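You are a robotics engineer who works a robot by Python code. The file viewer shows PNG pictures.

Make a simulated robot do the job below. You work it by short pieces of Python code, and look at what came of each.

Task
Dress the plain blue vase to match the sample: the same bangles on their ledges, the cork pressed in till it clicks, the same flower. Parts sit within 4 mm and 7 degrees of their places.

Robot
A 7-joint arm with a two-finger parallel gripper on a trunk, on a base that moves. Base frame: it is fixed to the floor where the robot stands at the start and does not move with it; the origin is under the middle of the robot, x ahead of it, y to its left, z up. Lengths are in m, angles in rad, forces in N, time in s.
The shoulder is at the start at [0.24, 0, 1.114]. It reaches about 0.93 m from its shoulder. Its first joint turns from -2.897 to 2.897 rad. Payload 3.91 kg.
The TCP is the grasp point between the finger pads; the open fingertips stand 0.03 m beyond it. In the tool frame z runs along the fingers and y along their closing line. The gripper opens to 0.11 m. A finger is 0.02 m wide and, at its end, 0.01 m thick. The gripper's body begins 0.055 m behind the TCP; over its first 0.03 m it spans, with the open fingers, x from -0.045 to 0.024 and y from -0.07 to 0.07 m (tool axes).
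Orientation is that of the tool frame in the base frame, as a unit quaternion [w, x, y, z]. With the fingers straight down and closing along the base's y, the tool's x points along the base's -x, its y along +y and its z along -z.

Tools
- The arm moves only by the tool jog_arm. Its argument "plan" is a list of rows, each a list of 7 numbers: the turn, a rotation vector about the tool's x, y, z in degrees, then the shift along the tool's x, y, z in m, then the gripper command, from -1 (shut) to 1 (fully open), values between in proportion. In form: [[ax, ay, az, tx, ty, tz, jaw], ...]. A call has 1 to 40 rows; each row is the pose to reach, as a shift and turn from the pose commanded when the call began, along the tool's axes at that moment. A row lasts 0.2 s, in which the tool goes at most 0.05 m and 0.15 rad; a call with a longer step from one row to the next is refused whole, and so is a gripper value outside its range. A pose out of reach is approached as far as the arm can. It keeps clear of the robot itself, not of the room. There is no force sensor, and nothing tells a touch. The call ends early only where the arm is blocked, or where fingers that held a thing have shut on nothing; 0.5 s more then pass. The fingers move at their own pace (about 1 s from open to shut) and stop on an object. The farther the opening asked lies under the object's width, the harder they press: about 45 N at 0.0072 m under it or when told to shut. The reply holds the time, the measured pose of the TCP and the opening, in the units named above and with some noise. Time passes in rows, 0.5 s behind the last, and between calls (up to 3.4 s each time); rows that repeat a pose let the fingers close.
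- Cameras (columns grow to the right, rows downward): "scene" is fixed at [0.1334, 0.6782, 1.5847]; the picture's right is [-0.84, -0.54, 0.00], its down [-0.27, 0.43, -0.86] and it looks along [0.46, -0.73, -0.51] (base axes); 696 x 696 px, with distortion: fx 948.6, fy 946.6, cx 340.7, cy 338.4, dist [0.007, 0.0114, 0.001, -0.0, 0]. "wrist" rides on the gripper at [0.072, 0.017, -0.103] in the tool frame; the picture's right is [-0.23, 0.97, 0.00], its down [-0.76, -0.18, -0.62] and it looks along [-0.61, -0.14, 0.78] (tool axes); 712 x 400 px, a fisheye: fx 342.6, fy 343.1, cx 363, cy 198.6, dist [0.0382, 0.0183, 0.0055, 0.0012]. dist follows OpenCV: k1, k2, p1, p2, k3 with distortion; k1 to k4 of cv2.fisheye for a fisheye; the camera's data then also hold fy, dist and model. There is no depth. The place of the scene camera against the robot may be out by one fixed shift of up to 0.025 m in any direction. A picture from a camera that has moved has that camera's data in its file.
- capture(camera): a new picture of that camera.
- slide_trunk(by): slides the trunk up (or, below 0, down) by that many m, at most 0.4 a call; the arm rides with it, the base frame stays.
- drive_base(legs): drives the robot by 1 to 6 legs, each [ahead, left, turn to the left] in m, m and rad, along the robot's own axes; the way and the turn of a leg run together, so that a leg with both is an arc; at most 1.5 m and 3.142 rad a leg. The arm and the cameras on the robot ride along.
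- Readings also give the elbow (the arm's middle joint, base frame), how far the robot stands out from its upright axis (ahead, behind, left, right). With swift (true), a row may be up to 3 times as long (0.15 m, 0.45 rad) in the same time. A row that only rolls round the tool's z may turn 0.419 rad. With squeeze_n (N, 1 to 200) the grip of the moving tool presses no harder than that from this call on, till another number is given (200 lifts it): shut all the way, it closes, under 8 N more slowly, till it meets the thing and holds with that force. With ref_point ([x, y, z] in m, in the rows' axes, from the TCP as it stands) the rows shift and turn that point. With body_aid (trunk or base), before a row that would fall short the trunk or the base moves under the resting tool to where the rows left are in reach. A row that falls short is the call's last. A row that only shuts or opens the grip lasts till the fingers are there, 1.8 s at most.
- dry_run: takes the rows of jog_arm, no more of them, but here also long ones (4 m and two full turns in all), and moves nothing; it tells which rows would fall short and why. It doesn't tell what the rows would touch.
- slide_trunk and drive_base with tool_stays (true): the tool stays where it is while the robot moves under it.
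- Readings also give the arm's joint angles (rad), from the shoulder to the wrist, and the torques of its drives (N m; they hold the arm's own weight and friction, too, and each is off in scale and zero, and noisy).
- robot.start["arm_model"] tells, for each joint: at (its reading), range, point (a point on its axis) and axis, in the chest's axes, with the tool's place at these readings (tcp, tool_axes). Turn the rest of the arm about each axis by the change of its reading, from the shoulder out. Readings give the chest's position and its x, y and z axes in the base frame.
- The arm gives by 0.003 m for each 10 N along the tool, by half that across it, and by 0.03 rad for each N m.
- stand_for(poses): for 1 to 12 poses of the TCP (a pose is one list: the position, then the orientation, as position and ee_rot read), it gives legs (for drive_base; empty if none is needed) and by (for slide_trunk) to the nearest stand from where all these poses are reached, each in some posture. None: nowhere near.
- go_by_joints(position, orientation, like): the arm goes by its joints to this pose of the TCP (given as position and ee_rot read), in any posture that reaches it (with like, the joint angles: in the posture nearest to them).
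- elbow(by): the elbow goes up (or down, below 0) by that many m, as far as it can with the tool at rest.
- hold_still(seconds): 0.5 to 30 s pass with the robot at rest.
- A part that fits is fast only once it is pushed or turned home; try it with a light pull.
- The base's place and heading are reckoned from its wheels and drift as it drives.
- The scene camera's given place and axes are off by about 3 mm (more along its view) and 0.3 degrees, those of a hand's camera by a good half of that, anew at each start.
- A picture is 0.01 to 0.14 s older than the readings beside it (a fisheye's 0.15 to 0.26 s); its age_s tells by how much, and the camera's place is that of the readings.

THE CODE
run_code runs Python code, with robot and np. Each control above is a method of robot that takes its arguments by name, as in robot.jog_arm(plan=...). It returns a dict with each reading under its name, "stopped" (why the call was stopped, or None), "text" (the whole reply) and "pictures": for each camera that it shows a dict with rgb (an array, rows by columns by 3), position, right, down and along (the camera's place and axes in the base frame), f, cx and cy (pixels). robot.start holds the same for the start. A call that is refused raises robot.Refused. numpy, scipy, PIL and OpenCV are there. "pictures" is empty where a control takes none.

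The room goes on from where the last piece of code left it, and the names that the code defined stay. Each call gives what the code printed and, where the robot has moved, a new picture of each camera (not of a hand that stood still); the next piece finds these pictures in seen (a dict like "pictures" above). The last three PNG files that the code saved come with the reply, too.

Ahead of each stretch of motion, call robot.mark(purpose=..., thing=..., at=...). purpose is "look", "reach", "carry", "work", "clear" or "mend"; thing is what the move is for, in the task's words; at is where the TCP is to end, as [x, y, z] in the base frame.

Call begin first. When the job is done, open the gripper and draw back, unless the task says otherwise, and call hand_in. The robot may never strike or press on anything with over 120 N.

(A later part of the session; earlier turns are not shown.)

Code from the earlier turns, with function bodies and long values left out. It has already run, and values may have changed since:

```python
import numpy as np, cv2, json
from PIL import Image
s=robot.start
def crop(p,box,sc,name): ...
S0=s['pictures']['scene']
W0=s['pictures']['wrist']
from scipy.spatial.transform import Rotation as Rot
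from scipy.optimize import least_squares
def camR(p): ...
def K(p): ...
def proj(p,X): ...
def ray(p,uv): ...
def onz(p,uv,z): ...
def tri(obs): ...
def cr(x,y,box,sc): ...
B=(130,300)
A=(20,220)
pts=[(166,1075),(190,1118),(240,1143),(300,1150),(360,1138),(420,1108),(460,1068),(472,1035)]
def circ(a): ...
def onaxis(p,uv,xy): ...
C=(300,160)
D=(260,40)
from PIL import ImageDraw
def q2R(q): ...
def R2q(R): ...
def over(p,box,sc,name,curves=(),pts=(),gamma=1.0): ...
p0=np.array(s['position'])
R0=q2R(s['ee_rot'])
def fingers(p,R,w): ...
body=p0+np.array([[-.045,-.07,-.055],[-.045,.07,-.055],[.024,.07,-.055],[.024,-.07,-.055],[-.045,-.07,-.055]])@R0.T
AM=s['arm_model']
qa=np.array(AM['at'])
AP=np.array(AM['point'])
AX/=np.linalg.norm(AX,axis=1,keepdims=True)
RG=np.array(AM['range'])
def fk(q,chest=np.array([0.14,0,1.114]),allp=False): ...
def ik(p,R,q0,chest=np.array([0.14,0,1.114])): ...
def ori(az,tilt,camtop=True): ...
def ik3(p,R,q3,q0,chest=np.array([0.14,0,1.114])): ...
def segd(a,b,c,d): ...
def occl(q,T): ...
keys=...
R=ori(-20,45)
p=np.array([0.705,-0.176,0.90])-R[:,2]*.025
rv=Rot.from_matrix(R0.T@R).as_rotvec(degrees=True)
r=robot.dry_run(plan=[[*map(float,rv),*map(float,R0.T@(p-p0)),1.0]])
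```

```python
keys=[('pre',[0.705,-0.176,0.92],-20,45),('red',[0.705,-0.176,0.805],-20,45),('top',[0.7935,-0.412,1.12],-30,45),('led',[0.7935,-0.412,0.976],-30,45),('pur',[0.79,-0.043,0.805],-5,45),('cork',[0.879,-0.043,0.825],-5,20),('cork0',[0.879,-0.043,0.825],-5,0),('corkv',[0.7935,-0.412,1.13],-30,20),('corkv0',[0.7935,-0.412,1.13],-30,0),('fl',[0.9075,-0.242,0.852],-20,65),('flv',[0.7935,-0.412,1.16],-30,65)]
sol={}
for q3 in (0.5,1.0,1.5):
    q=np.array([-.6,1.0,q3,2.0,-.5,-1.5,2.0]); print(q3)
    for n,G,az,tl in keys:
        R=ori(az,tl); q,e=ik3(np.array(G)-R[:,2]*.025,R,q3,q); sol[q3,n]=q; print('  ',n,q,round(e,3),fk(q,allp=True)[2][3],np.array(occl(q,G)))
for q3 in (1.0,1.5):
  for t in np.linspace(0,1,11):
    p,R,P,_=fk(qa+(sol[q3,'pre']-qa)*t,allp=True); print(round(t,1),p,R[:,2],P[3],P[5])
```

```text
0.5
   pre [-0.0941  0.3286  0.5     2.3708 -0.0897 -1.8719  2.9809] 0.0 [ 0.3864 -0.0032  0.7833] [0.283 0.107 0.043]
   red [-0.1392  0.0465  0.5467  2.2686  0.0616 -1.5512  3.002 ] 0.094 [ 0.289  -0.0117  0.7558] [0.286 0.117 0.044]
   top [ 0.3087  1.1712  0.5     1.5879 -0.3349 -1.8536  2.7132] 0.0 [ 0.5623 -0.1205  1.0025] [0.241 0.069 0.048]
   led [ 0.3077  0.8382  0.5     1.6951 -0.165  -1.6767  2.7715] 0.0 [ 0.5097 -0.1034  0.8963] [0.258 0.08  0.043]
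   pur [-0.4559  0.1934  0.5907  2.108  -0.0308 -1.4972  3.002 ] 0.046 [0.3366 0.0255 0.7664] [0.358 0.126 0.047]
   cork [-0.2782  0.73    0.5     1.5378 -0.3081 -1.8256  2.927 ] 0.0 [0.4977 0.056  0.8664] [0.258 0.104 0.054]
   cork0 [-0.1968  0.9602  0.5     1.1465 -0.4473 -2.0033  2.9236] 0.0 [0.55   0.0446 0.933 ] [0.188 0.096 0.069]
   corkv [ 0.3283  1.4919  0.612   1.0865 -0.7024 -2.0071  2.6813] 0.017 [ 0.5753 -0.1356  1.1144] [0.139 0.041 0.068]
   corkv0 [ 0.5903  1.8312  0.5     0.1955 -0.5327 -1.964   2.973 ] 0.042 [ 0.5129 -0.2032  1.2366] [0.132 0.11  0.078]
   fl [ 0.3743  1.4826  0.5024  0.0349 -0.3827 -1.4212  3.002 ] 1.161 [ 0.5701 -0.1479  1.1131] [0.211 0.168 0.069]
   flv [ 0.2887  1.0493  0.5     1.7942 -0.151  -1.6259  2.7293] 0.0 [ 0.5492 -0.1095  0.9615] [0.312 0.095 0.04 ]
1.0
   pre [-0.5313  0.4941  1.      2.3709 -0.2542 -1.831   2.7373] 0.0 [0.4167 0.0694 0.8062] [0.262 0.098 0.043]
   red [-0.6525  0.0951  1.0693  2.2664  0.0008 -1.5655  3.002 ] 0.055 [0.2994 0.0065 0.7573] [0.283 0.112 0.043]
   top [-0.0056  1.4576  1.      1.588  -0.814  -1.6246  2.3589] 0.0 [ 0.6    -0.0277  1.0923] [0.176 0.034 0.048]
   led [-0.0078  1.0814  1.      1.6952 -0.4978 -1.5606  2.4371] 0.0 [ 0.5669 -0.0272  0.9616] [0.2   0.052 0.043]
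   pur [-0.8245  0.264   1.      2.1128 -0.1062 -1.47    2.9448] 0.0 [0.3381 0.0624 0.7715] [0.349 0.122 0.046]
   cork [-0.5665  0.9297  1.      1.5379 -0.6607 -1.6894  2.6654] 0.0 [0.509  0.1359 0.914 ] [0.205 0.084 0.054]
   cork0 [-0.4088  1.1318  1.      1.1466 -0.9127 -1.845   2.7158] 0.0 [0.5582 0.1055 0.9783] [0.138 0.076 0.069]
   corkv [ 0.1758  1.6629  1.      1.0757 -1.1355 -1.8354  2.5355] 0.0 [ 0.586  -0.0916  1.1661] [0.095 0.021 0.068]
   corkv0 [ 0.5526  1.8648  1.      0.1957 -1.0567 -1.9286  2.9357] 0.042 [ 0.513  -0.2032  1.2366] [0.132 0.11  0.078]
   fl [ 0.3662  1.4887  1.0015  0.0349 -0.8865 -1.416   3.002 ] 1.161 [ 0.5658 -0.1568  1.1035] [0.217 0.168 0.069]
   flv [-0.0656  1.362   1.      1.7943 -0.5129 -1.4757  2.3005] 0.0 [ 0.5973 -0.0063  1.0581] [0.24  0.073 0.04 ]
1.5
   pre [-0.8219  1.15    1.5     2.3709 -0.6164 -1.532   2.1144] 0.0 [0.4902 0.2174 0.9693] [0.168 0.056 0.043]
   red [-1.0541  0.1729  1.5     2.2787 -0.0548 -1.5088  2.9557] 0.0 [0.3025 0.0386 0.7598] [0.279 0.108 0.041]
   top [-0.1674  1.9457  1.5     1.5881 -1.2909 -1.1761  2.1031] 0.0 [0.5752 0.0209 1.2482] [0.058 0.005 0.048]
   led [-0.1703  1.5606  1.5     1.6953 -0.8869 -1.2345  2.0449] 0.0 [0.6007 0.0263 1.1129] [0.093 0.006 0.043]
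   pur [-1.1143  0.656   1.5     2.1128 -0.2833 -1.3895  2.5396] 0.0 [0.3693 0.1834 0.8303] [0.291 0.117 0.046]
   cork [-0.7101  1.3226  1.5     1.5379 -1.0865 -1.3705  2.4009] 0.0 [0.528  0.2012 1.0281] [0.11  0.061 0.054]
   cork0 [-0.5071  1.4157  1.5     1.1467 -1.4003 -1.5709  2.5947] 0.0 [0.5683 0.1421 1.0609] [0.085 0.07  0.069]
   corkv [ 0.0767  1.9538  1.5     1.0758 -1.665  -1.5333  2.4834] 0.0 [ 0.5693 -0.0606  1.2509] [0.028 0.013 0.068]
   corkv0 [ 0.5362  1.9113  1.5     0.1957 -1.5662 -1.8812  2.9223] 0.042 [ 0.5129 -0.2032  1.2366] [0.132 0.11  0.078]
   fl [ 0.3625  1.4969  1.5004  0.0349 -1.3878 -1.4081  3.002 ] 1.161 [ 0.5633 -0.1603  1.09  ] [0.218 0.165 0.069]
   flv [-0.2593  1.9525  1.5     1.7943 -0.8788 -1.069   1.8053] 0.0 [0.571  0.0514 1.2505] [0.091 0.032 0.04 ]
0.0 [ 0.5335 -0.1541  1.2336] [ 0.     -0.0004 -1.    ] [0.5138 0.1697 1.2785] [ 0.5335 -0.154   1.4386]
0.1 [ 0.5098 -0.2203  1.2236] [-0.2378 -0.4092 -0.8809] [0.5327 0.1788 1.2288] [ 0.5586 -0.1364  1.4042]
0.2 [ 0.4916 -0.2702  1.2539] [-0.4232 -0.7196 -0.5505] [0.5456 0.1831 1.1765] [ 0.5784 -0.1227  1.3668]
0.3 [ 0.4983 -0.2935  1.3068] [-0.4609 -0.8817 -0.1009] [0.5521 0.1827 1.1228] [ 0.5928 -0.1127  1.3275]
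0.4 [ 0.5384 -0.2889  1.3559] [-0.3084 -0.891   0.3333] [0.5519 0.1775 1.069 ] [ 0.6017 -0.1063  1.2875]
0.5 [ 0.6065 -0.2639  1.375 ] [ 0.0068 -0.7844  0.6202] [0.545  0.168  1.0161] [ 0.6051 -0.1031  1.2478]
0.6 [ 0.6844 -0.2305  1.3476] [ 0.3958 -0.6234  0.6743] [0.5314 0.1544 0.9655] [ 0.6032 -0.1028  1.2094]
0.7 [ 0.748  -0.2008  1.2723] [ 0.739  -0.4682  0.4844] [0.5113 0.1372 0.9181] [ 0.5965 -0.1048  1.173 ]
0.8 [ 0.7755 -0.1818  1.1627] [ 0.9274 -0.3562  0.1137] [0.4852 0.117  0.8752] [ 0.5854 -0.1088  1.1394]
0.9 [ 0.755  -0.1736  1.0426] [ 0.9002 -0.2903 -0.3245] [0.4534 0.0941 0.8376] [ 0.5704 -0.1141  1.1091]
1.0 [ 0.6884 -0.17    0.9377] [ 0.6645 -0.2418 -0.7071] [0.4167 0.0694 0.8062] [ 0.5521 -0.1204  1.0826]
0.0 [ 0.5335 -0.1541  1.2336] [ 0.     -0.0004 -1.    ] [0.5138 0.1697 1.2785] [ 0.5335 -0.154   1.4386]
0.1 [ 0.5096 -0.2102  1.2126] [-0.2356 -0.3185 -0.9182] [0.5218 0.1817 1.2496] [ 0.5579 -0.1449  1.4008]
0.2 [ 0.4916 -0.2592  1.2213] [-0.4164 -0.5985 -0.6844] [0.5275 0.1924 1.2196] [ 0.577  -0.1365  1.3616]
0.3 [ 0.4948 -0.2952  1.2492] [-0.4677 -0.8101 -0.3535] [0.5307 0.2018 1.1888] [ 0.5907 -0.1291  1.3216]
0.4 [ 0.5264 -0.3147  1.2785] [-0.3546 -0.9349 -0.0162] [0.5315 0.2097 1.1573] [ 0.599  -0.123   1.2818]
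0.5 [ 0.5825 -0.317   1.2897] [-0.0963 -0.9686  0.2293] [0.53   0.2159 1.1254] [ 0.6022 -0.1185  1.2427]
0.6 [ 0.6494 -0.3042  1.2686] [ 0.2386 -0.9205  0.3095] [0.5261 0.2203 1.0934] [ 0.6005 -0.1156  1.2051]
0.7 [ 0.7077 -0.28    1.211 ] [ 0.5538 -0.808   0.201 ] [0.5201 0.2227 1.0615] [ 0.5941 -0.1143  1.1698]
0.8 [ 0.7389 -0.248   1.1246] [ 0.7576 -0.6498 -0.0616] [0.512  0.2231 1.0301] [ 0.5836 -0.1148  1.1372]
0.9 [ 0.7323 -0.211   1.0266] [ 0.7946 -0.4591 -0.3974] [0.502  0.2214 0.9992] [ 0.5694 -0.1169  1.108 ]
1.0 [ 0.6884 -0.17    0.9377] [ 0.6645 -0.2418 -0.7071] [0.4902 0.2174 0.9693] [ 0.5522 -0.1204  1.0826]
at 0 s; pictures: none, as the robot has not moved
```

```python
from scipy.spatial.transform import Slerp
from scipy.ndimage import gaussian_filter1d
ST={'p':np.array([0.5335,-0.1541,1.2340]),'R':np.diag([-1.,1,-1]),'w':0.11}
LOG=[]
def jaw(w): return float(np.clip(2*w/0.11-1,-1,1))
def torows(poses):
    return [[*map(float,Rot.from_matrix(ST['R'].T@R).as_rotvec(degrees=True)),*map(float,ST['R'].T@(p-ST['p'])),jaw(w)] for p,R,w in poses]
def send(poses,name='',**kw):
    r=robot.jog_arm(plan=torows(poses),**kw)
    ST['p'],ST['R'],ST['w']=poses[-1][0].copy(),poses[-1][1].copy(),poses[-1][2]
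    LOG.append((name,r,dict(ST)))
    Rm=q2R(r['ee_rot'])
    print(name,'rows',len(poses),'stopped',r['stopped'],'pos',r['position'],'err',np.array(r['position'])-ST['p'],'rot',Rot.from_matrix(Rm@ST['R'].T).as_rotvec(),'w',r['grip_width'])
    print('  q',r['joint angles'],'tau',r['joint torques'],'elbow',r['elbow'],'chest',r['chest position'],'t',r['clock'],list(r['pictures']))
    return r
def path(wps,rad=0.04,v=0.042,wv=0.13,acc=0.014,vend=None):
    # wps: (p,R,w[,vmax of the leg that ends here]); rounded corners, eased speed
    pts=[(ST['p'],ST['R'],ST['w'],v)]+[tuple(x)+((v,) if len(x)==3 else ()) for x in wps]
    L=[0]
    for a,b in zip(pts[:-1],pts[1:]):
        L.append(L[-1]+max(np.linalg.norm(b[0]-a[0]),Rot.from_matrix(a[1].T@b[1]).magnitude()*v/wv,1e-4))
    L=np.array(L); n=2000; u=np.linspace(0,L[-1],n); PP=np.array([x[0] for x in pts])
    lin=lambda t:np.stack([np.interp(t,L,PP[:,k]) for k in range(3)],-1)
    P=lin(u); rads=np.broadcast_to(rad,max(len(pts)-2,1))
    for i in range(1,len(pts)-1):
        r_=min(rads[i-1],(L[i]-L[i-1])/2,(L[i+1]-L[i])/2)
        if r_<=0: continue
        m=(u>L[i]-r_)&(u<L[i]+r_); t=((u[m]-L[i]+r_)/(2*r_))[:,None]
        P[m]=(1-t)**2*lin(L[i]-r_)+2*t*(1-t)*PP[i]+t**2*lin(L[i]+r_)
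    vm=np.array([x[3] for x in pts])[np.clip(np.searchsorted(L,u),1,len(pts)-1)].astype(float); ds=u[1]
    vm[0]=vm[-1]=0.001
    for i in range(1,n): vm[i]=min(vm[i],np.sqrt(vm[i-1]**2+2*acc*ds))
    for i in range(n-2,-1,-1): vm[i]=min(vm[i],np.sqrt(vm[i+1]**2+2*(vend or acc*0.7)*ds))
    T=np.r_[0,np.cumsum(2*ds/(vm[1:]+vm[:-1]))]; N=int(np.ceil(T[-1])); uu=np.interp(np.linspace(0,T[-1],N+1)[1:],T,u)
    sl=Slerp(L,Rot.from_matrix([x[1] for x in pts]))
    return [(np.array([np.interp(t,u,P[:,k]) for k in range(3)]),sl(min(t,L[-1])).as_matrix(),float(np.interp(t,L,[x[2] for x in pts]))) for t in uu]
def avg(cam,n=6):
    ps=[robot.capture(camera=cam)['pictures'][cam] for _ in range(n)]
    p=dict(ps[-1]); p['rgb']=np.mean([x['rgb'].astype(float) for x in ps[1:]],0); return p
S0=avg('scene'); W0=avg('wrist')
Rr=ori(-20,45); pre=np.array([0.706,-0.176,0.875])-Rr[:,2]*.025
pl=path([(pre+np.array([0,0,.09]),ori(-24,43),0.095),(pre,Rr,0.094)],rad=0.045)
print(len(pl),robot.dry_run(plan=torows(pl))['text'])
q=qa.copy()
for p,R,w in pl:
    q,e=ik(p,R,q)
print(q,e)
if 'every row' in robot.dry_run(plan=torows(pl))['text']:
    robot.mark(purpose='reach',thing='large red bangle',at=[0.692,-0.171,0.829])
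    r=send(pl,'pre_red'); S1=avg('scene'); W1=avg('wrist')
```

```text
27 every row is in reach
[-0.8137  1.4885  1.7791  2.3456  2.5451  1.2472 -1.3676] 5.050139646225238e-06
pre_red rows 27 stopped None pos [0.6893, -0.1715, 0.8925] err [-0.0001 -0.0015 -0.0002] rot [ 0.0023 -0.0005  0.0019] w 0.0939
  q [-0.792, 1.557, 1.812, 2.344, 2.539, 1.21, -1.435] tau [0.02, 12.61, -9.18, 0.64, 0.66, 0.02, -0.06] elbow [0.5169, 0.2318, 1.0996] chest [0.1398, 0.0006, 1.1143] t 5.8 []
at 6 s; pictures: scene, wrist
```

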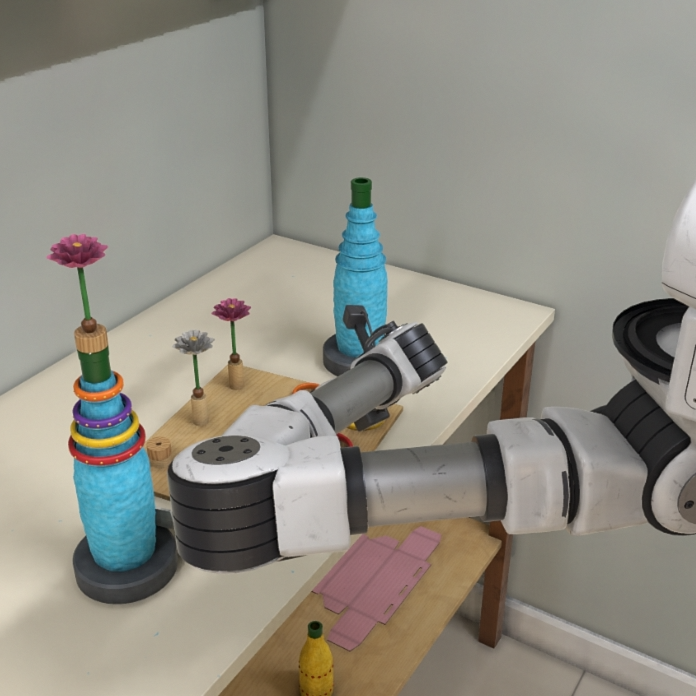

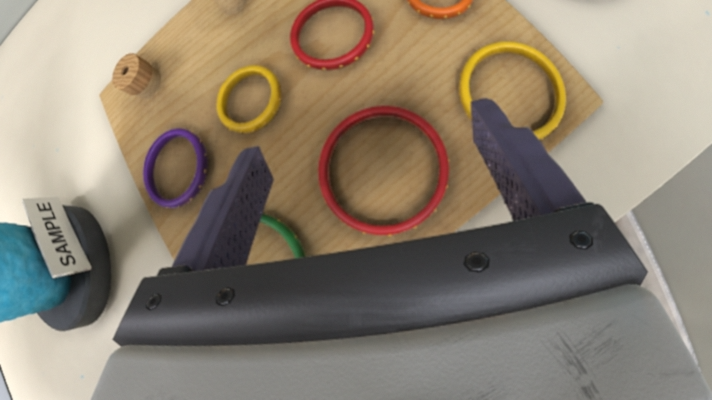

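```python
from scipy.ndimage import map_coordinates
def adj(p,x):
    # x: shift (3) and turn (3) in camera axes
    R=camR(p); q=dict(p); q['position']=p['position']+R.T@x[:3]; Rn=Rot.from_rotvec(x[3:6]).as_matrix().T@R
    q['right'],q['down'],q['along']=Rn; return q
def circle(c,r,n=72,R=np.eye(3)):
    t=np.linspace(0,2*np.pi,n+1); return np.asarray(c)+np.c_[r*np.cos(t),r*np.sin(t),0*t]@R.T
def samp(img,uv): return np.stack([map_coordinates(img[...,k].astype(float),[uv[...,1],uv[...,0]],order=1,mode='nearest') for k in range(3)],-1)
def torsil(p,c,Rm,a,b,n=72,Rr=np.eye(3)):
    t=np.linspace(0,2*np.pi,n+1); e=np.c_[np.cos(t),np.sin(t),0*t]; C=Rm*e; o=Rr.T@(p['position']-c)
    d=C-o; dr=(d*e).sum(1); dz=d[:,2]; nr,nz=-dz,dr; k=np.sqrt((a*nr)**2+(b*nz)**2)
    off=(a*a*nr/k)[:,None]*e+np.c_[0*t,0*t,b*b*nz/k]
    return c+(C+off)@Rr.T,c+(C-off)@Rr.T
def torres(p,uv,c,Rm,a,b,Rr=np.eye(3)):
    S=np.array([1,1,a/b]); d=(ray(p,uv)@Rr)*S; d/=np.linalg.norm(d,axis=1,keepdims=True); o=(Rr.T@(p['position']-c))*S
    h=o+d*(-o[2]/d[:,2])[:,None]; ph=np.arctan2(h[:,1],h[:,0])[:,None]+np.linspace(-.5,.5,101)
    Cc=np.stack([Rm*np.cos(ph),Rm*np.sin(ph),0*ph],-1)-o
    dist=np.linalg.norm(np.cross(Cc,d[:,None]),axis=2).min(1)
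    return (dist-a)*p['f']/np.linalg.norm(o)
def chroma(img): 
    img=np.asarray(img,float); return img/(img.sum(-1,keepdims=True)+1e-6)
def cmask(img,col):
    hsv=cv2.cvtColor(np.asarray(img).astype(np.uint8),cv2.COLOR_RGB2HSV).astype(int); h,s_,v=hsv[...,0],hsv[...,1],hsv[...,2]
    return {'red':((h<5)|(h>168))&(s_>130),'yel':(h>=19)&(h<32)&(s_>165),'ora':(h>=5)&(h<16)&(s_>170),'pur':(h>120)&(h<155)&(s_>115),'gre':(h>45)&(h<85)&(s_>90)}[col[:3]]
def ringedges(p,c,Rm,col,a=.0035,b=.0045,n=72,bad=None):
    o,i=torsil(p,c,Rm,a,b,n); uo,ui=proj(p,o)[:-1],proj(p,i)[:-1]; m=cmask(p['rgb'],col).astype(float); out=[]
    mid=(uo+ui)/2; tg=np.roll(mid,-1,0)-np.roll(mid,1,0); H,Wd=m.shape
    for k in range(n):
        nn=np.array([tg[k,1],-tg[k,0]]); nn/=np.linalg.norm(nn); wd=abs((uo[k]-ui[k])@nn)
        t=np.arange(-wd*1.5-4,wd*1.5+4,.2); uv=mid[k]+t[:,None]*nn
        mm=map_coordinates(m,[uv[:,1],uv[:,0]],order=1)>.5
        if mm.sum()<3: continue
        t0,t1=t[mm].min(),t[mm].max()
        if not(.6*wd<t1-t0<1.4*wd+1): continue
        for te,sg in ((t0,-1),(t1,1)):
            tt=te+sg*np.linspace(-2.5,2.5,26); u=mid[k]+tt[:,None]*nn
            if u.min()<1 or u[:,0].max()>Wd-2 or u[:,1].max()>H-2: continue
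            cc=samp(p['rgb'],u); bg=cc[-1]/np.linalg.norm(cc[-1]); fg=cc[3]-(cc[3]@bg)*bg
            f=cc@fg/(fg@fg+1e-9); j=np.where((f[:-1]>=.5)&(f[1:]<.5))[0]
            if len(j)==0: continue
            j=j[-1]; q=u[j]+(u[j+1]-u[j])*(f[j]-.5)/(f[j]-f[j+1])
            if bad is None or not bad(q): out.append(q)
    return np.array(out).reshape(-1,2)
RN={'orange':([0.8004,-0.2782],.022),'yelL':([0.7092,-0.275],.032),'redL':([0.7072,-0.1761],.037),'green':([0.6921,-0.0665],.037),'purple':([0.7911,-0.0429],.027),'yelS':([0.8016,-0.1192],.022),'redS':([0.8119,-0.1941],.027)}
def fitring(p,c,Rm,col,it=3,bad=None):
    c=np.array(c,float)
    for _ in range(it):
        e=ringedges(p,c,Rm,col,bad=bad)
        if len(e)<12: return c,e
        r=least_squares(lambda x:torres(p,e,np.r_[x,c[2]],Rm,.0035,.0045),c[:2],loss='soft_l1',x_scale=.001); c[:2]=r.x
    return c,e
ED={}
for nm,p in (('S0',S0),('W0',W0),('W1',W1)):
    for k,(xy,Rm) in RN.items():
        c,e=fitring(p,[*xy,.806],Rm,k); ED[nm,k]=e; print(nm,k,c,len(e))
def dots(p,box,sc,name,E,curves=(),gamma=1.):
    over(p,box,sc,name,curves,gamma=gamma); im=Image.open(name); d=ImageDraw.Draw(im)
    for u in (np.asarray(E)-np.array(box[:2])+.5)*sc-.5: d.ellipse([u[0]-1,u[1]-1,u[0]+1,u[1]+1],fill=(0,255,255))
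    im.save(name)
dots(W1,(90,0,620,280),2.5,'a.png',np.vstack([ED['W1',k] for k in RN]))
crop(S1,(320,165,400,295),9,'b.png')
crop(S1,(140,285,270,475),6,'c.png')
```

```text
S0 orange [ 0.7984 -0.2779  0.806 ] 138
S0 yelL [ 0.7065 -0.2744  0.806 ] 144
S0 redL [ 0.7056 -0.176   0.806 ] 124
S0 green [ 0.6913 -0.0678  0.806 ] 140
S0 purple [ 0.7897 -0.0439  0.806 ] 68
S0 yelS [ 0.8    -0.1202  0.806 ] 144
S0 redS [ 0.8103 -0.195   0.806 ] 130
W0 orange [ 0.8036 -0.279   0.806 ] 134
W0 yelL [ 0.7111 -0.2751  0.806 ] 144
W0 redL [ 0.7098 -0.1761  0.806 ] 72
W0 green [ 0.6952 -0.0659  0.806 ] 114
W0 purple [ 0.7911 -0.0429  0.806 ] 0
W0 yelS [ 0.8046 -0.1198  0.806 ] 128
W0 redS [ 0.8153 -0.1951  0.806 ] 20
W1 orange [ 0.8055 -0.2839  0.806 ] 40
W1 yelL [ 0.7119 -0.2814  0.806 ] 108
W1 redL [ 0.7093 -0.1792  0.806 ] 144
W1 green [ 0.6947 -0.0689  0.806 ] 22
W1 purple [ 0.796  -0.0421  0.806 ] 90
W1 yelS [ 0.8066 -0.1217  0.806 ] 144
W1 redS [ 0.8176 -0.1985  0.806 ] 122
at 6 s; pictures: a.png, b.png, c.png
```

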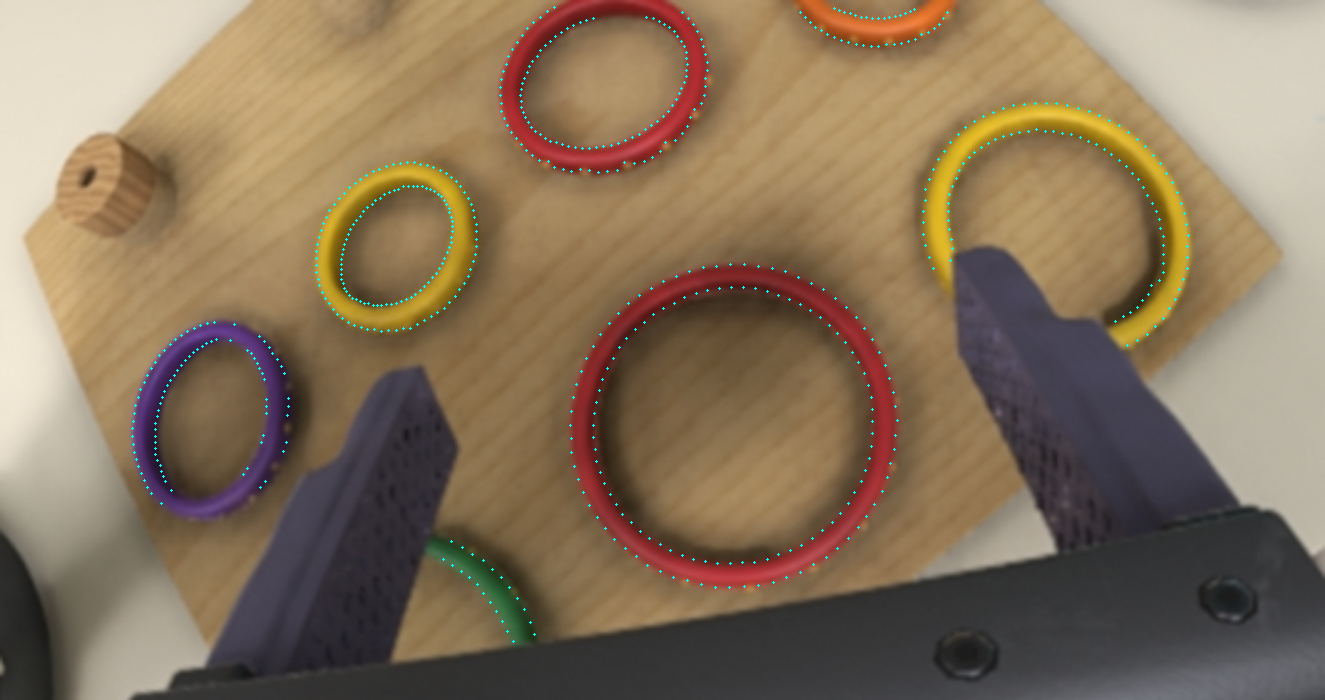

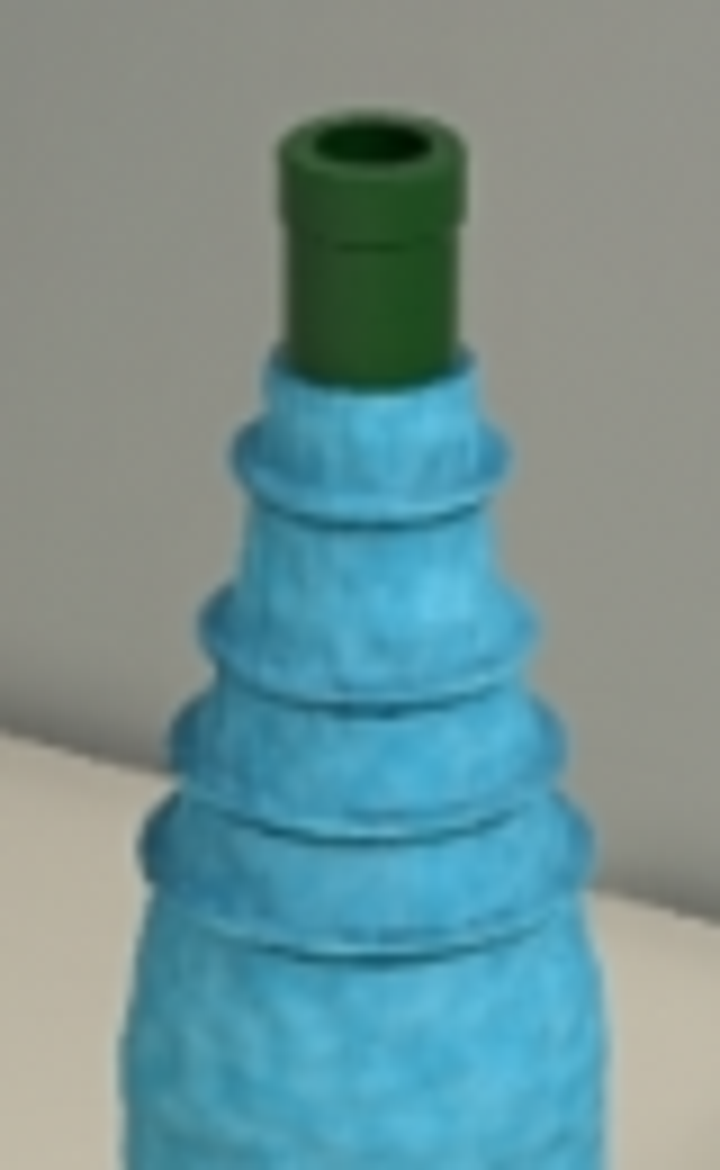

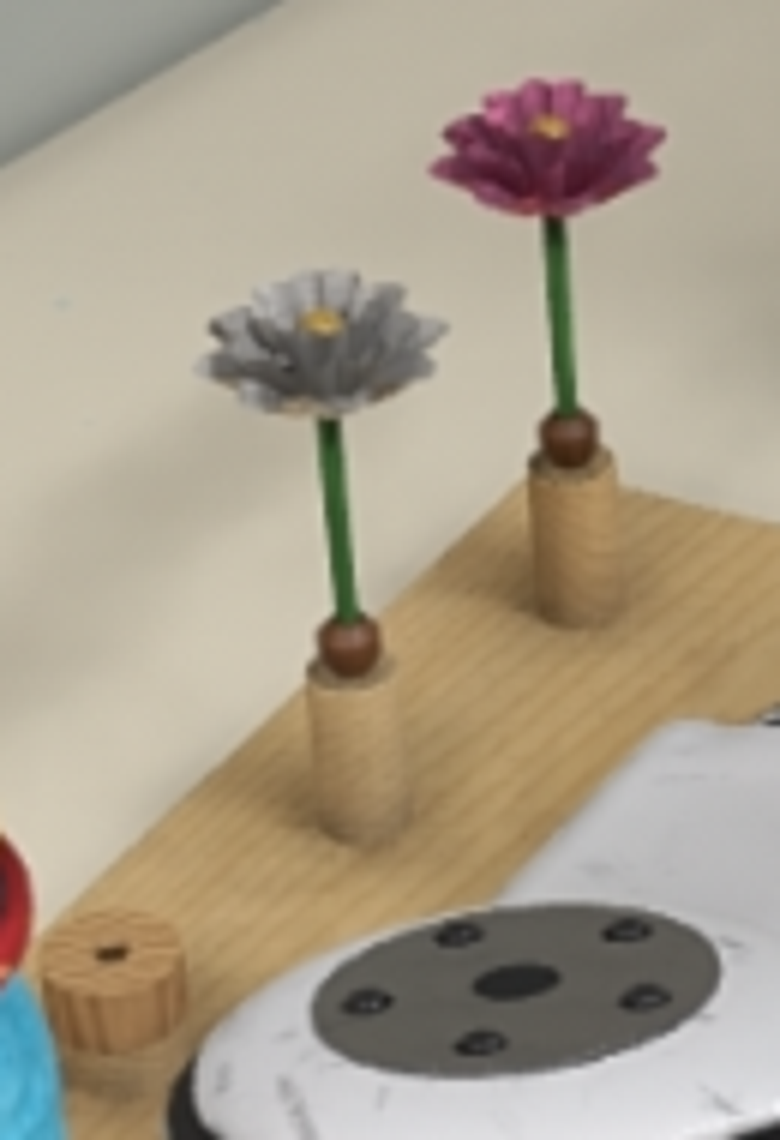

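```python
def tiles(items,name,gamma=.7,cols=2):
    ims=[]
    for p,box,sc in items:
        a=(255*(np.asarray(p['rgb'],float)/255)**gamma).astype(np.uint8)
        im=Image.fromarray(a).crop(box); im=im.resize((im.width*sc,im.height*sc),Image.BICUBIC); d=ImageDraw.Draw(im)
        for x in range((box[0]//10+1)*10,box[2],10):
            X=(x-box[0]+.5)*sc-.5; d.text((X+2,0),str(x),fill=(255,0,0))
            for y in range((box[1]//10+1)*10,box[3],10):
                Y=(y-box[1]+.5)*sc-.5; d.ellipse([X-1,Y-1,X+1,Y+1],fill=(255,0,0)); d.text((0,Y),str(y),fill=(255,0,0))
        ims.append(im)
    w=max(i.width for i in ims); h=max(i.height for i in ims); o=Image.new('RGB',(w*min(cols,len(ims)),h*((len(ims)+cols-1)//cols)))
    for k,i in enumerate(ims): o.paste(i,((k%cols)*w,(k//cols)*h))
    o.save(name)
tiles([(W0,(210,140,270,200),10),(W0,(475,85,535,145),10),(W1,(225,135,285,195),10),(W1,(455,90,515,150),10)],'a.png')
tiles([(S0,(395,190,455,250),10),(S0,(450,150,510,210),10)],'b.png')
```

```text
at 6 s; pictures: a.png, b.png
```

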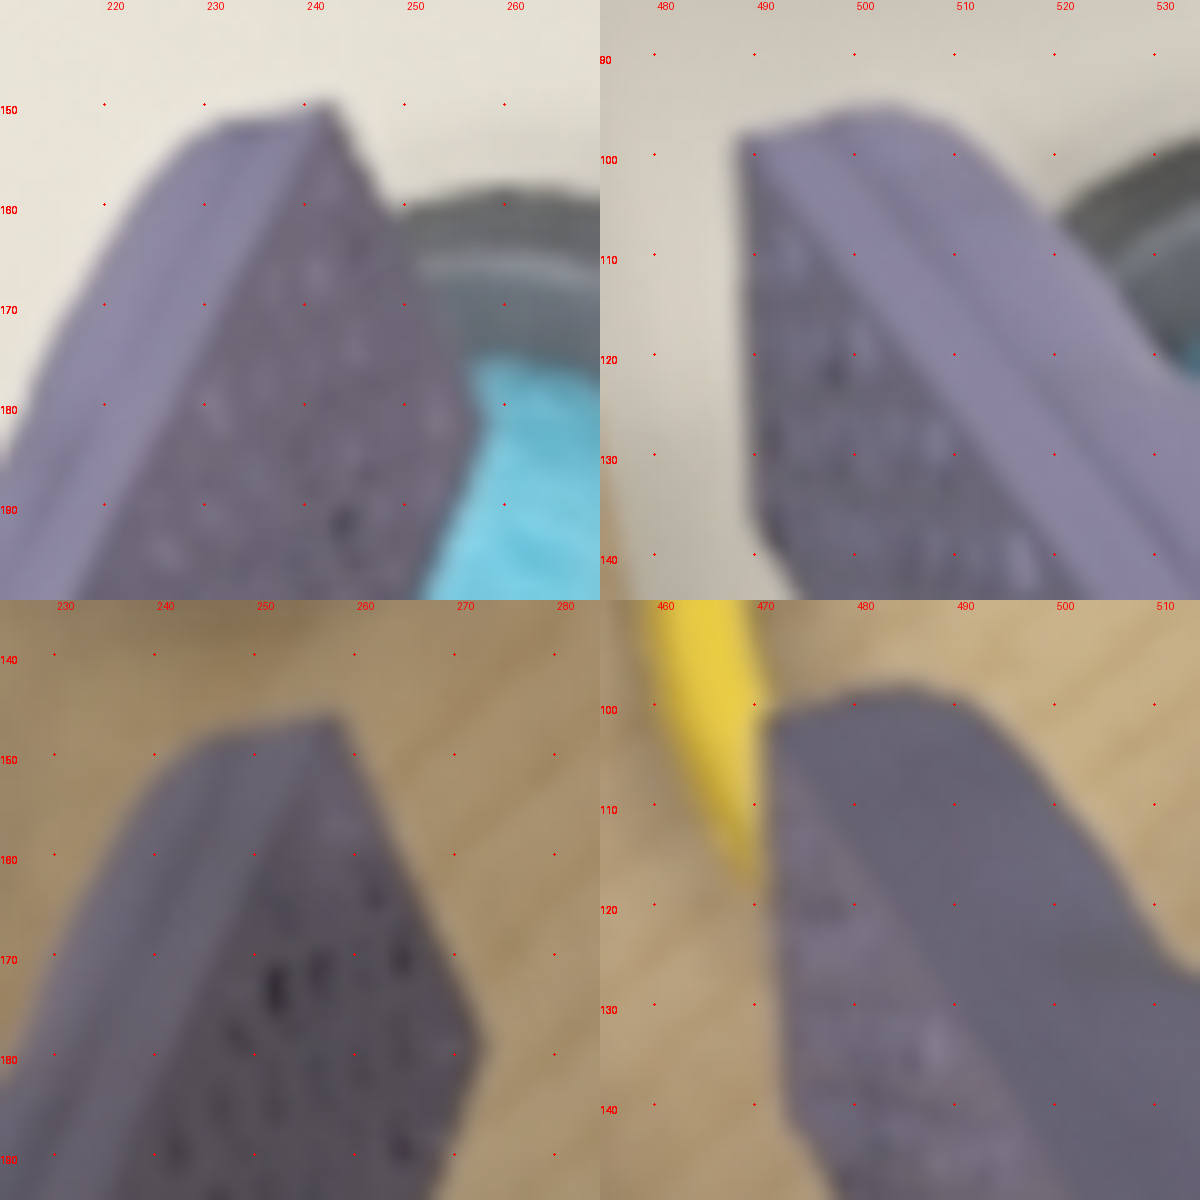

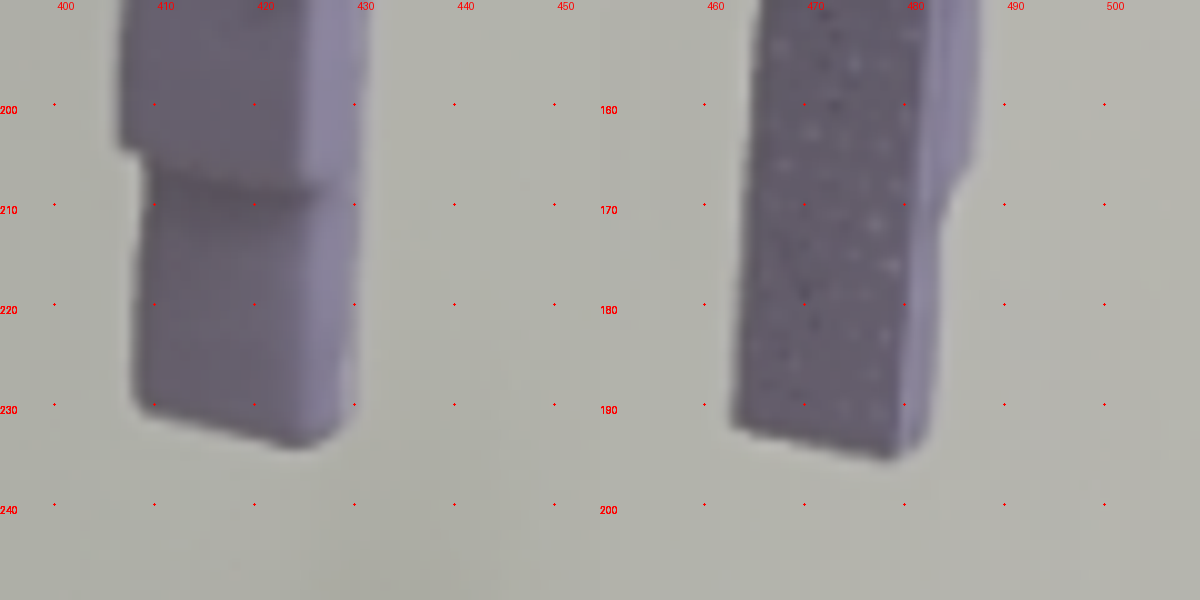

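```python
CT=np.array([0.072,0.0168,-0.103]); RT0=np.array(AM['tool_axes']).T; U,_,Vt=np.linalg.svd(RT0); RT0=U@Vt
RCT=camR(W0)@RT0
print(RCT)
def toolof(p):
    R=camR(p).T@RCT; return p['position']-R@CT,R
for p in (W0,W1): print(toolof(p)[0])
print(ST['p'],Rot.from_matrix(toolof(W1)[1]@ST['R'].T).as_rotvec(), fk(np.array(r['joint angles']))[0], toolof(seen['wrist'])[0])
PIC={'S0':S0,'S1':S1,'W0':W0,'W1':W1}
FO=[('W0','W0',(.01,-.055,.03),(243,149.3)),('W0','W0',(-.01,-.055,.03),(258.8,182.3)),('W0','W0',(.01,.055,.03),(487.8,97.8)),('W0','W0',(-.01,.055,.03),(489.5,136.5)),
('W1','W1',(.01,-.047,.03),(258.5,145.8)),('W1','W1',(-.01,-.047,.03),(273.8,179.3)),('W1','W1',(.01,.047,.03),(470.7,101.2)),('W1','W1',(-.01,.047,.03),(473.3,140.5)),
('S0','W0',(-.01,-.055,.03),(462.5,192.4)),('S0','W0',(.01,-.055,.03),(479.2,195.8)),('S0','W0',(.01,.055,.03),(429.8,231))]
PT={'cork':[('S1',cr(111,954,(140,285),6)),('W1',cr(88,177,(90,0),2.5)),('W0',cr(803,609,D,4))],'bead':[('S1',cr(569,437,(140,285),6)),('W0',cr(409,752,D,4))]}
PT0={'cork':[.88,-.04,.835],'bead':[.91,-.24,.855]}
names=list(RN)
def unpack(x):
    return dict(he=x[:6],sc=x[6:12],z=x[12],a=x[13],b=x[14],dR=x[15],bias=x[16:18],xy=x[18:32].reshape(7,2),pt=x[32:32+3*len(PT)].reshape(-1,3),pn=x[32+3*len(PT):].reshape(-1,6))
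def cams(u):
    ws=[k for k in PIC if k[0]=='W']
    return {k:(adj(p,u['sc']) if k[0]=='S' else adj(p,u['he']+u['pn'][ws.index(k)])) for k,p in PIC.items()}
def res(x,show=False):
    u=unpack(x); C_=cams(u); o=[]
    for (nm,k),e in ED.items():
        if len(e)<12: continue
        rr=torres(C_[nm],e[::3],np.r_[u['xy'][names.index(k)],u['z']],RN[k][1]+u['dR'],u['a'],u['b'])-u['bias'][int(nm[0]=='W')]; o.append(rr/.8)
        if show: print(nm,k,round(rr.std(),2),round(rr.mean(),2))
    for nm,wn,X,uv in FO:
        p,R=toolof(adj(PIC[wn],u['pn'][[k for k in PIC if k[0]=='W'].index(wn)])); rr=proj(C_[nm],p+R@np.array(X))[0]-uv; o.append(rr/.5)
        if show: print(nm,X,rr)
    for i,(k,ob) in enumerate(PT.items()):
        for nm,uv in ob:
            rr=proj(C_[nm],u['pt'][i])[0]-uv; o.append(rr/.5)
            if show: print(k,nm,rr)
    o+=[u['he']/np.r_[[.002]*3,[.004]*3],u['sc']/np.r_[[.012]*3,[.006]*3],(u['pn']/np.r_[[.0003]*3,[.0005]*3]).ravel()]
    return np.concatenate(o)
def BA(show=True):
    x0=np.r_[np.zeros(12),.808,.0035,.0045,0,0,0,np.ravel([RN[k][0] for k in names]),np.ravel([PT0[k] for k in PT]),np.zeros(6*sum(k[0]=='W' for k in PIC))]
    rr=least_squares(res,x0,loss='soft_l1',x_scale='jac'); res(rr.x,show); u=unpack(rr.x); sd=unpack(np.sqrt(np.diag(np.linalg.inv(rr.jac.T@rr.jac))))
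    for k in u: print(k,u[k],'+-',np.max(sd[k]).round(5))
    return u
U_=BA()
```

```text
[[-0.2264  0.974  -0.0008]
 [-0.7616 -0.1775 -0.6233]
 [-0.6072 -0.1405  0.782 ]]
[ 0.5337 -0.1528  1.2352]
[ 0.6901 -0.1705  0.8928]
[ 0.6894 -0.17    0.8927] [ 0.0004 -0.0026  0.0015] [ 0.6889 -0.1714  0.8911] [ 0.6901 -0.1705  0.8928]
S0 orange 0.0 0.0
S0 yelL 0.0 0.0
S0 redL 0.0 0.0
S0 green 0.0 0.0
S0 purple 0.0 0.0
S0 yelS 0.0 0.0
S0 redS 0.0 0.0
W0 orange 0.0 0.0
W0 yelL 0.0 0.0
W0 redL 0.0 -0.0
W0 green 0.0 -0.0
W0 yelS 0.0 0.0
W0 redS 0.0 0.0
W1 orange 0.0 -0.0
W1 yelL 0.0 -0.0
W1 redL 0.0 -0.0
W1 green 0.0 -0.0
W1 purple 0.0 0.0
W1 yelS 0.0 0.0
W1 redS 0.0 -0.0
W0 (0.01, -0.055, 0.03) [-0.1733 -0.7302]
W0 (-0.01, -0.055, 0.03) [0.6857 0.6256]
W0 (0.01, 0.055, 0.03) [ 0.3266 -0.3539]
W0 (-0.01, 0.055, 0.03) [0.1428 1.7052]
W1 (0.01, -0.047, 0.03) [-0.1961 -1.1754]
W1 (-0.01, -0.047, 0.03) [0.4991 0.4403]
W1 (0.01, 0.047, 0.03) [-0.7344 -0.7862]
W1 (-0.01, 0.047, 0.03) [-0.6026  0.6538]
S0 (-0.01, -0.055, 0.03) [-0.3133 -0.2947]
S0 (0.01, -0.055, 0.03) [-0.1323  0.0667]
S0 (0.01, 0.055, 0.03) [0.5431 0.1792]
cork S1 [-0.0767 -0.0865]
cork W1 [0.0123 0.0366]
cork W0 [-0.06   -0.0704]
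bead S1 [0.0825 0.0907]
bead W0 [0.0415 0.161 ]
he [-0.0013 -0.0008  0.002  -0.0044  0.0005  0.0002] +- 0.00265
sc [ 0.0033 -0.0037  0.0043  0.0018 -0.0035 -0.0018] +- 0.00864
z 0.8082632760483603 +- 70244053516.82487
a 0.003998425326995393 +- 81865583684.44312
b -3.771446430710875e-18 +- 9e-05
dR -3.2166178726500583e-06 +- 26815703879.0122
bias [0. 0.] +- 0.10902
xy [[ 0.8015 -0.2782]
 [ 0.709  -0.2754]
 [ 0.708  -0.1769]
 [ 0.6937 -0.0672]
 [ 0.7932 -0.0431]
 [ 0.8026 -0.1206]
 [ 0.8129 -0.1947]] +- 129443751950.26936
pt [[ 0.8805 -0.0452  0.8352]
 [ 0.9071 -0.2426  0.8573]] +- 0.00436
pn [[ 0.  0.  0. -0. -0.  0.]
 [ 0.  0.  0. -0.  0. -0.]] +- 0.0005
at 6 s; pictures: none, as the robot has not moved
```

```python
def torres(p,uv,c,Rm,a,b,Rr=np.eye(3)):
    d=ray(p,uv)@Rr; o=Rr.T@(p['position']-c)
    h=o+d*(-o[2]/d[:,2])[:,None]; ph=np.arctan2(h[:,1],h[:,0])[:,None]+np.linspace(-.4,.4,161)
    Cc=np.stack([Rm*np.cos(ph),Rm*np.sin(ph),0*ph],-1)-o
    v=(Cc*d[:,None]).sum(2)[...,None]*d[:,None]-Cc; dist=np.linalg.norm(v,axis=2); j=dist.argmin(1); i=np.arange(len(d))
    nz=v[i,j,2]/np.maximum(dist[i,j],1e-9)
    return (dist[i,j]-np.sqrt(a*a*(1-nz**2)+b*b*nz**2))*p['f']/np.linalg.norm(o)
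FO=[(a,b,(np.sign(X[0])*.0097,X[1],X[2]),uv) for a,b,X,uv in FO]
U_=BA()
```

```text
S0 orange 0.25 0.14
S0 yelL 0.44 0.19
S0 redL 0.14 -0.09
S0 green 0.25 -0.27
S0 purple 0.27 -0.35
S0 yelS 0.33 0.29
S0 redS 0.18 -0.09
W0 orange 0.2 0.02
W0 yelL 0.17 0.1
W0 redL 0.12 -0.1
W0 green 0.29 -0.21
W0 yelS 0.2 0.09
W0 redS 0.08 -0.13
W1 orange 0.26 0.25
W1 yelL 0.53 0.25
W1 redL 0.4 -0.14
W1 green 0.4 -0.26
W1 purple 0.35 -0.5
W1 yelS 0.34 0.33
W1 redS 0.42 -0.17
W0 (np.float64(0.0097), -0.055, 0.03) [-0.0263 -0.1502]
W0 (np.float64(-0.0097), -0.055, 0.03) [0.3774 0.2058]
W0 (np.float64(0.0097), 0.055, 0.03) [0.3465 0.0569]
W0 (np.float64(-0.0097), 0.055, 0.03) [0.2039 0.9831]
W1 (np.float64(0.0097), -0.047, 0.03) [-0.0727 -0.599 ]
W1 (np.float64(-0.0097), -0.047, 0.03) [ 0.1928 -0.0024]
W1 (np.float64(0.0097), 0.047, 0.03) [-0.724  -0.3561]
W1 (np.float64(-0.0097), 0.047, 0.03) [-0.5868 -0.052 ]
S0 (np.float64(-0.0097), -0.055, 0.03) [ 0.0588 -0.3596]
S0 (np.float64(0.0097), -0.055, 0.03) [-0.2606 -0.1293]
S0 (np.float64(0.0097), 0.055, 0.03) [0.4491 0.1386]
cork S1 [0.1617 0.019 ]
cork W1 [0.1334 0.0264]
cork W0 [0.56   0.4269]
bead S1 [0.238  0.2662]
bead W0 [0.1117 0.6887]
he [-0.001  -0.0006  0.0022 -0.003  -0.0014  0.0006] +- 0.00157
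sc [ 0.0034 -0.0045  0.0043  0.0011 -0.0041 -0.0002] +- 0.00252
z 0.8115354370811092 +- 0.00073
a 0.0024592442264984144 +- 0.0001
b 0.004218222918531512 +- 0.00018
dR -3.921220548430641e-05 +- 8e-05
bias [0.4386 0.6048] +- 0.10354
xy [[ 0.8016 -0.2793]
 [ 0.7101 -0.2754]
 [ 0.7089 -0.1778]
 [ 0.6942 -0.0699]
 [ 0.7918 -0.0457]
 [ 0.8025 -0.1223]
 [ 0.8132 -0.1967]] +- 0.00061
pt [[ 0.8811 -0.045   0.8352]
 [ 0.9088 -0.2438  0.8558]] +- 0.0019
pn [[ 0.      0.      0.0002 -0.0002  0.     -0.0001]
 [ 0.      0.0001 -0.0001  0.0001 -0.      0.0001]] +- 0.00054
at 6 s; pictures: none, as the robot has not moved
```

```python
C_=cams(U_)
print('corner',tri([(C_['S0'],cr(1091,425,B,4)),(C_['W0'],cr(87,315,D,4)),(C_['W1'],cr(1283,254,(90,0),2.5))]))
print('corner',tri([(C_['W0'],cr(908,606,D,4)),(C_['W1'],cr(23,238,(90,0),2.5))]))
Sc=C_['S1']; zt=0.799
print('table',tri([(C_['S0'],(555,309)),(C_['W0'],(100,139))]))
for zt in (0.797,0.801):
    a=onz(Sc,[cr(*q,C,5) for q in [(120,1020),(150,1060),(220,1092),(300,1102),(380,1090),(440,1068),(460,1052)]],zt); cv=circ(a); print(cv)
V=(320,165)
VE={'top':((276,149),(469,151)),'l4':((229,458),(513,460)),'l3':((196,628),(542,630)),'l2':((166,742),(570,746)),'l1':((138,846),(597,850))}
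for k,(l,r_) in VE.items():
    a=onaxis(Sc,cr(*l,V,9),cv[:2]); b=onaxis(Sc,cr(*r_,V,9),cv[:2]); print(k,(a+b)/2,np.linalg.norm(a-b))
a=onz(Sc,[cr(*q,A,3) for q in pts],0.801); cs=circ(a); print(cs)
for k,(l,r_) in {'red':((145,680),(377,650)),'yel':((151,630),(359,605)),'pur':((158,580),(337,558)),'or':((160,505),(312,490)),'corktop':((163,340),(261,328)),'corkbot':((168,380),(264,368)),'bead':((183,318),(230,314))}.items():
    a=onaxis(Sc,cr(*l,A,3),cs[:2]); b=onaxis(Sc,cr(*r_,A,3),cs[:2]); print(k,(a+b)/2,np.linalg.norm(a-b))
cu=[circle([*c[:2],z],.058) for c in (cv,cs) for z in (0.801,0.821)]
over(C_['W0'],(200,70,620,270),3,'a.png',cu)
over(Sc,(50,300,420,620),3,'b.png',cu)
over(C_['W1'],(0,0,712,400),2,'c.png',cu)
```

```text
corner (array([ 0.6738, -0.3313,  0.8058]), [0.0003, 0.001, 0.0009])
corner (array([0.9137, 0.0134, 0.8078]), [0.0004, 0.0004])
table (array([ 0.599 , -0.7288,  0.8051]), [0.0006, 0.0006])
[ 0.8003 -0.4176  0.0575]
[ 0.7969 -0.4121  0.0572]
top [ 0.7969 -0.4119  1.0993] 0.030328980488573187
l4 [ 0.7966 -0.4118  1.0469] 0.04550247635909763
l3 [ 0.7965 -0.4116  1.0173] 0.05603631552786112
l2 [ 0.7964 -0.4114  0.9969] 0.0659104474681488
l1 [ 0.7962 -0.4112  0.9782] 0.07537733136119062
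[0.7862 0.1187 0.0586]
red [0.7848 0.1201 0.9808] 0.08029930628251512
yel [0.7849 0.1195 1.0012] 0.0712253062049483
pur [0.7853 0.1193 1.0216] 0.06067813704756251
or [0.7856 0.1192 1.0512] 0.050637762823167023
corktop [0.7857 0.1186 1.1156] 0.031620777179807005
corkbot [0.7862 0.1192 1.1003] 0.031231707683268835
bead [0.7865 0.1192 1.1225] 0.015047608637907467
at 6 s; pictures: a.png, b.png, c.png
```

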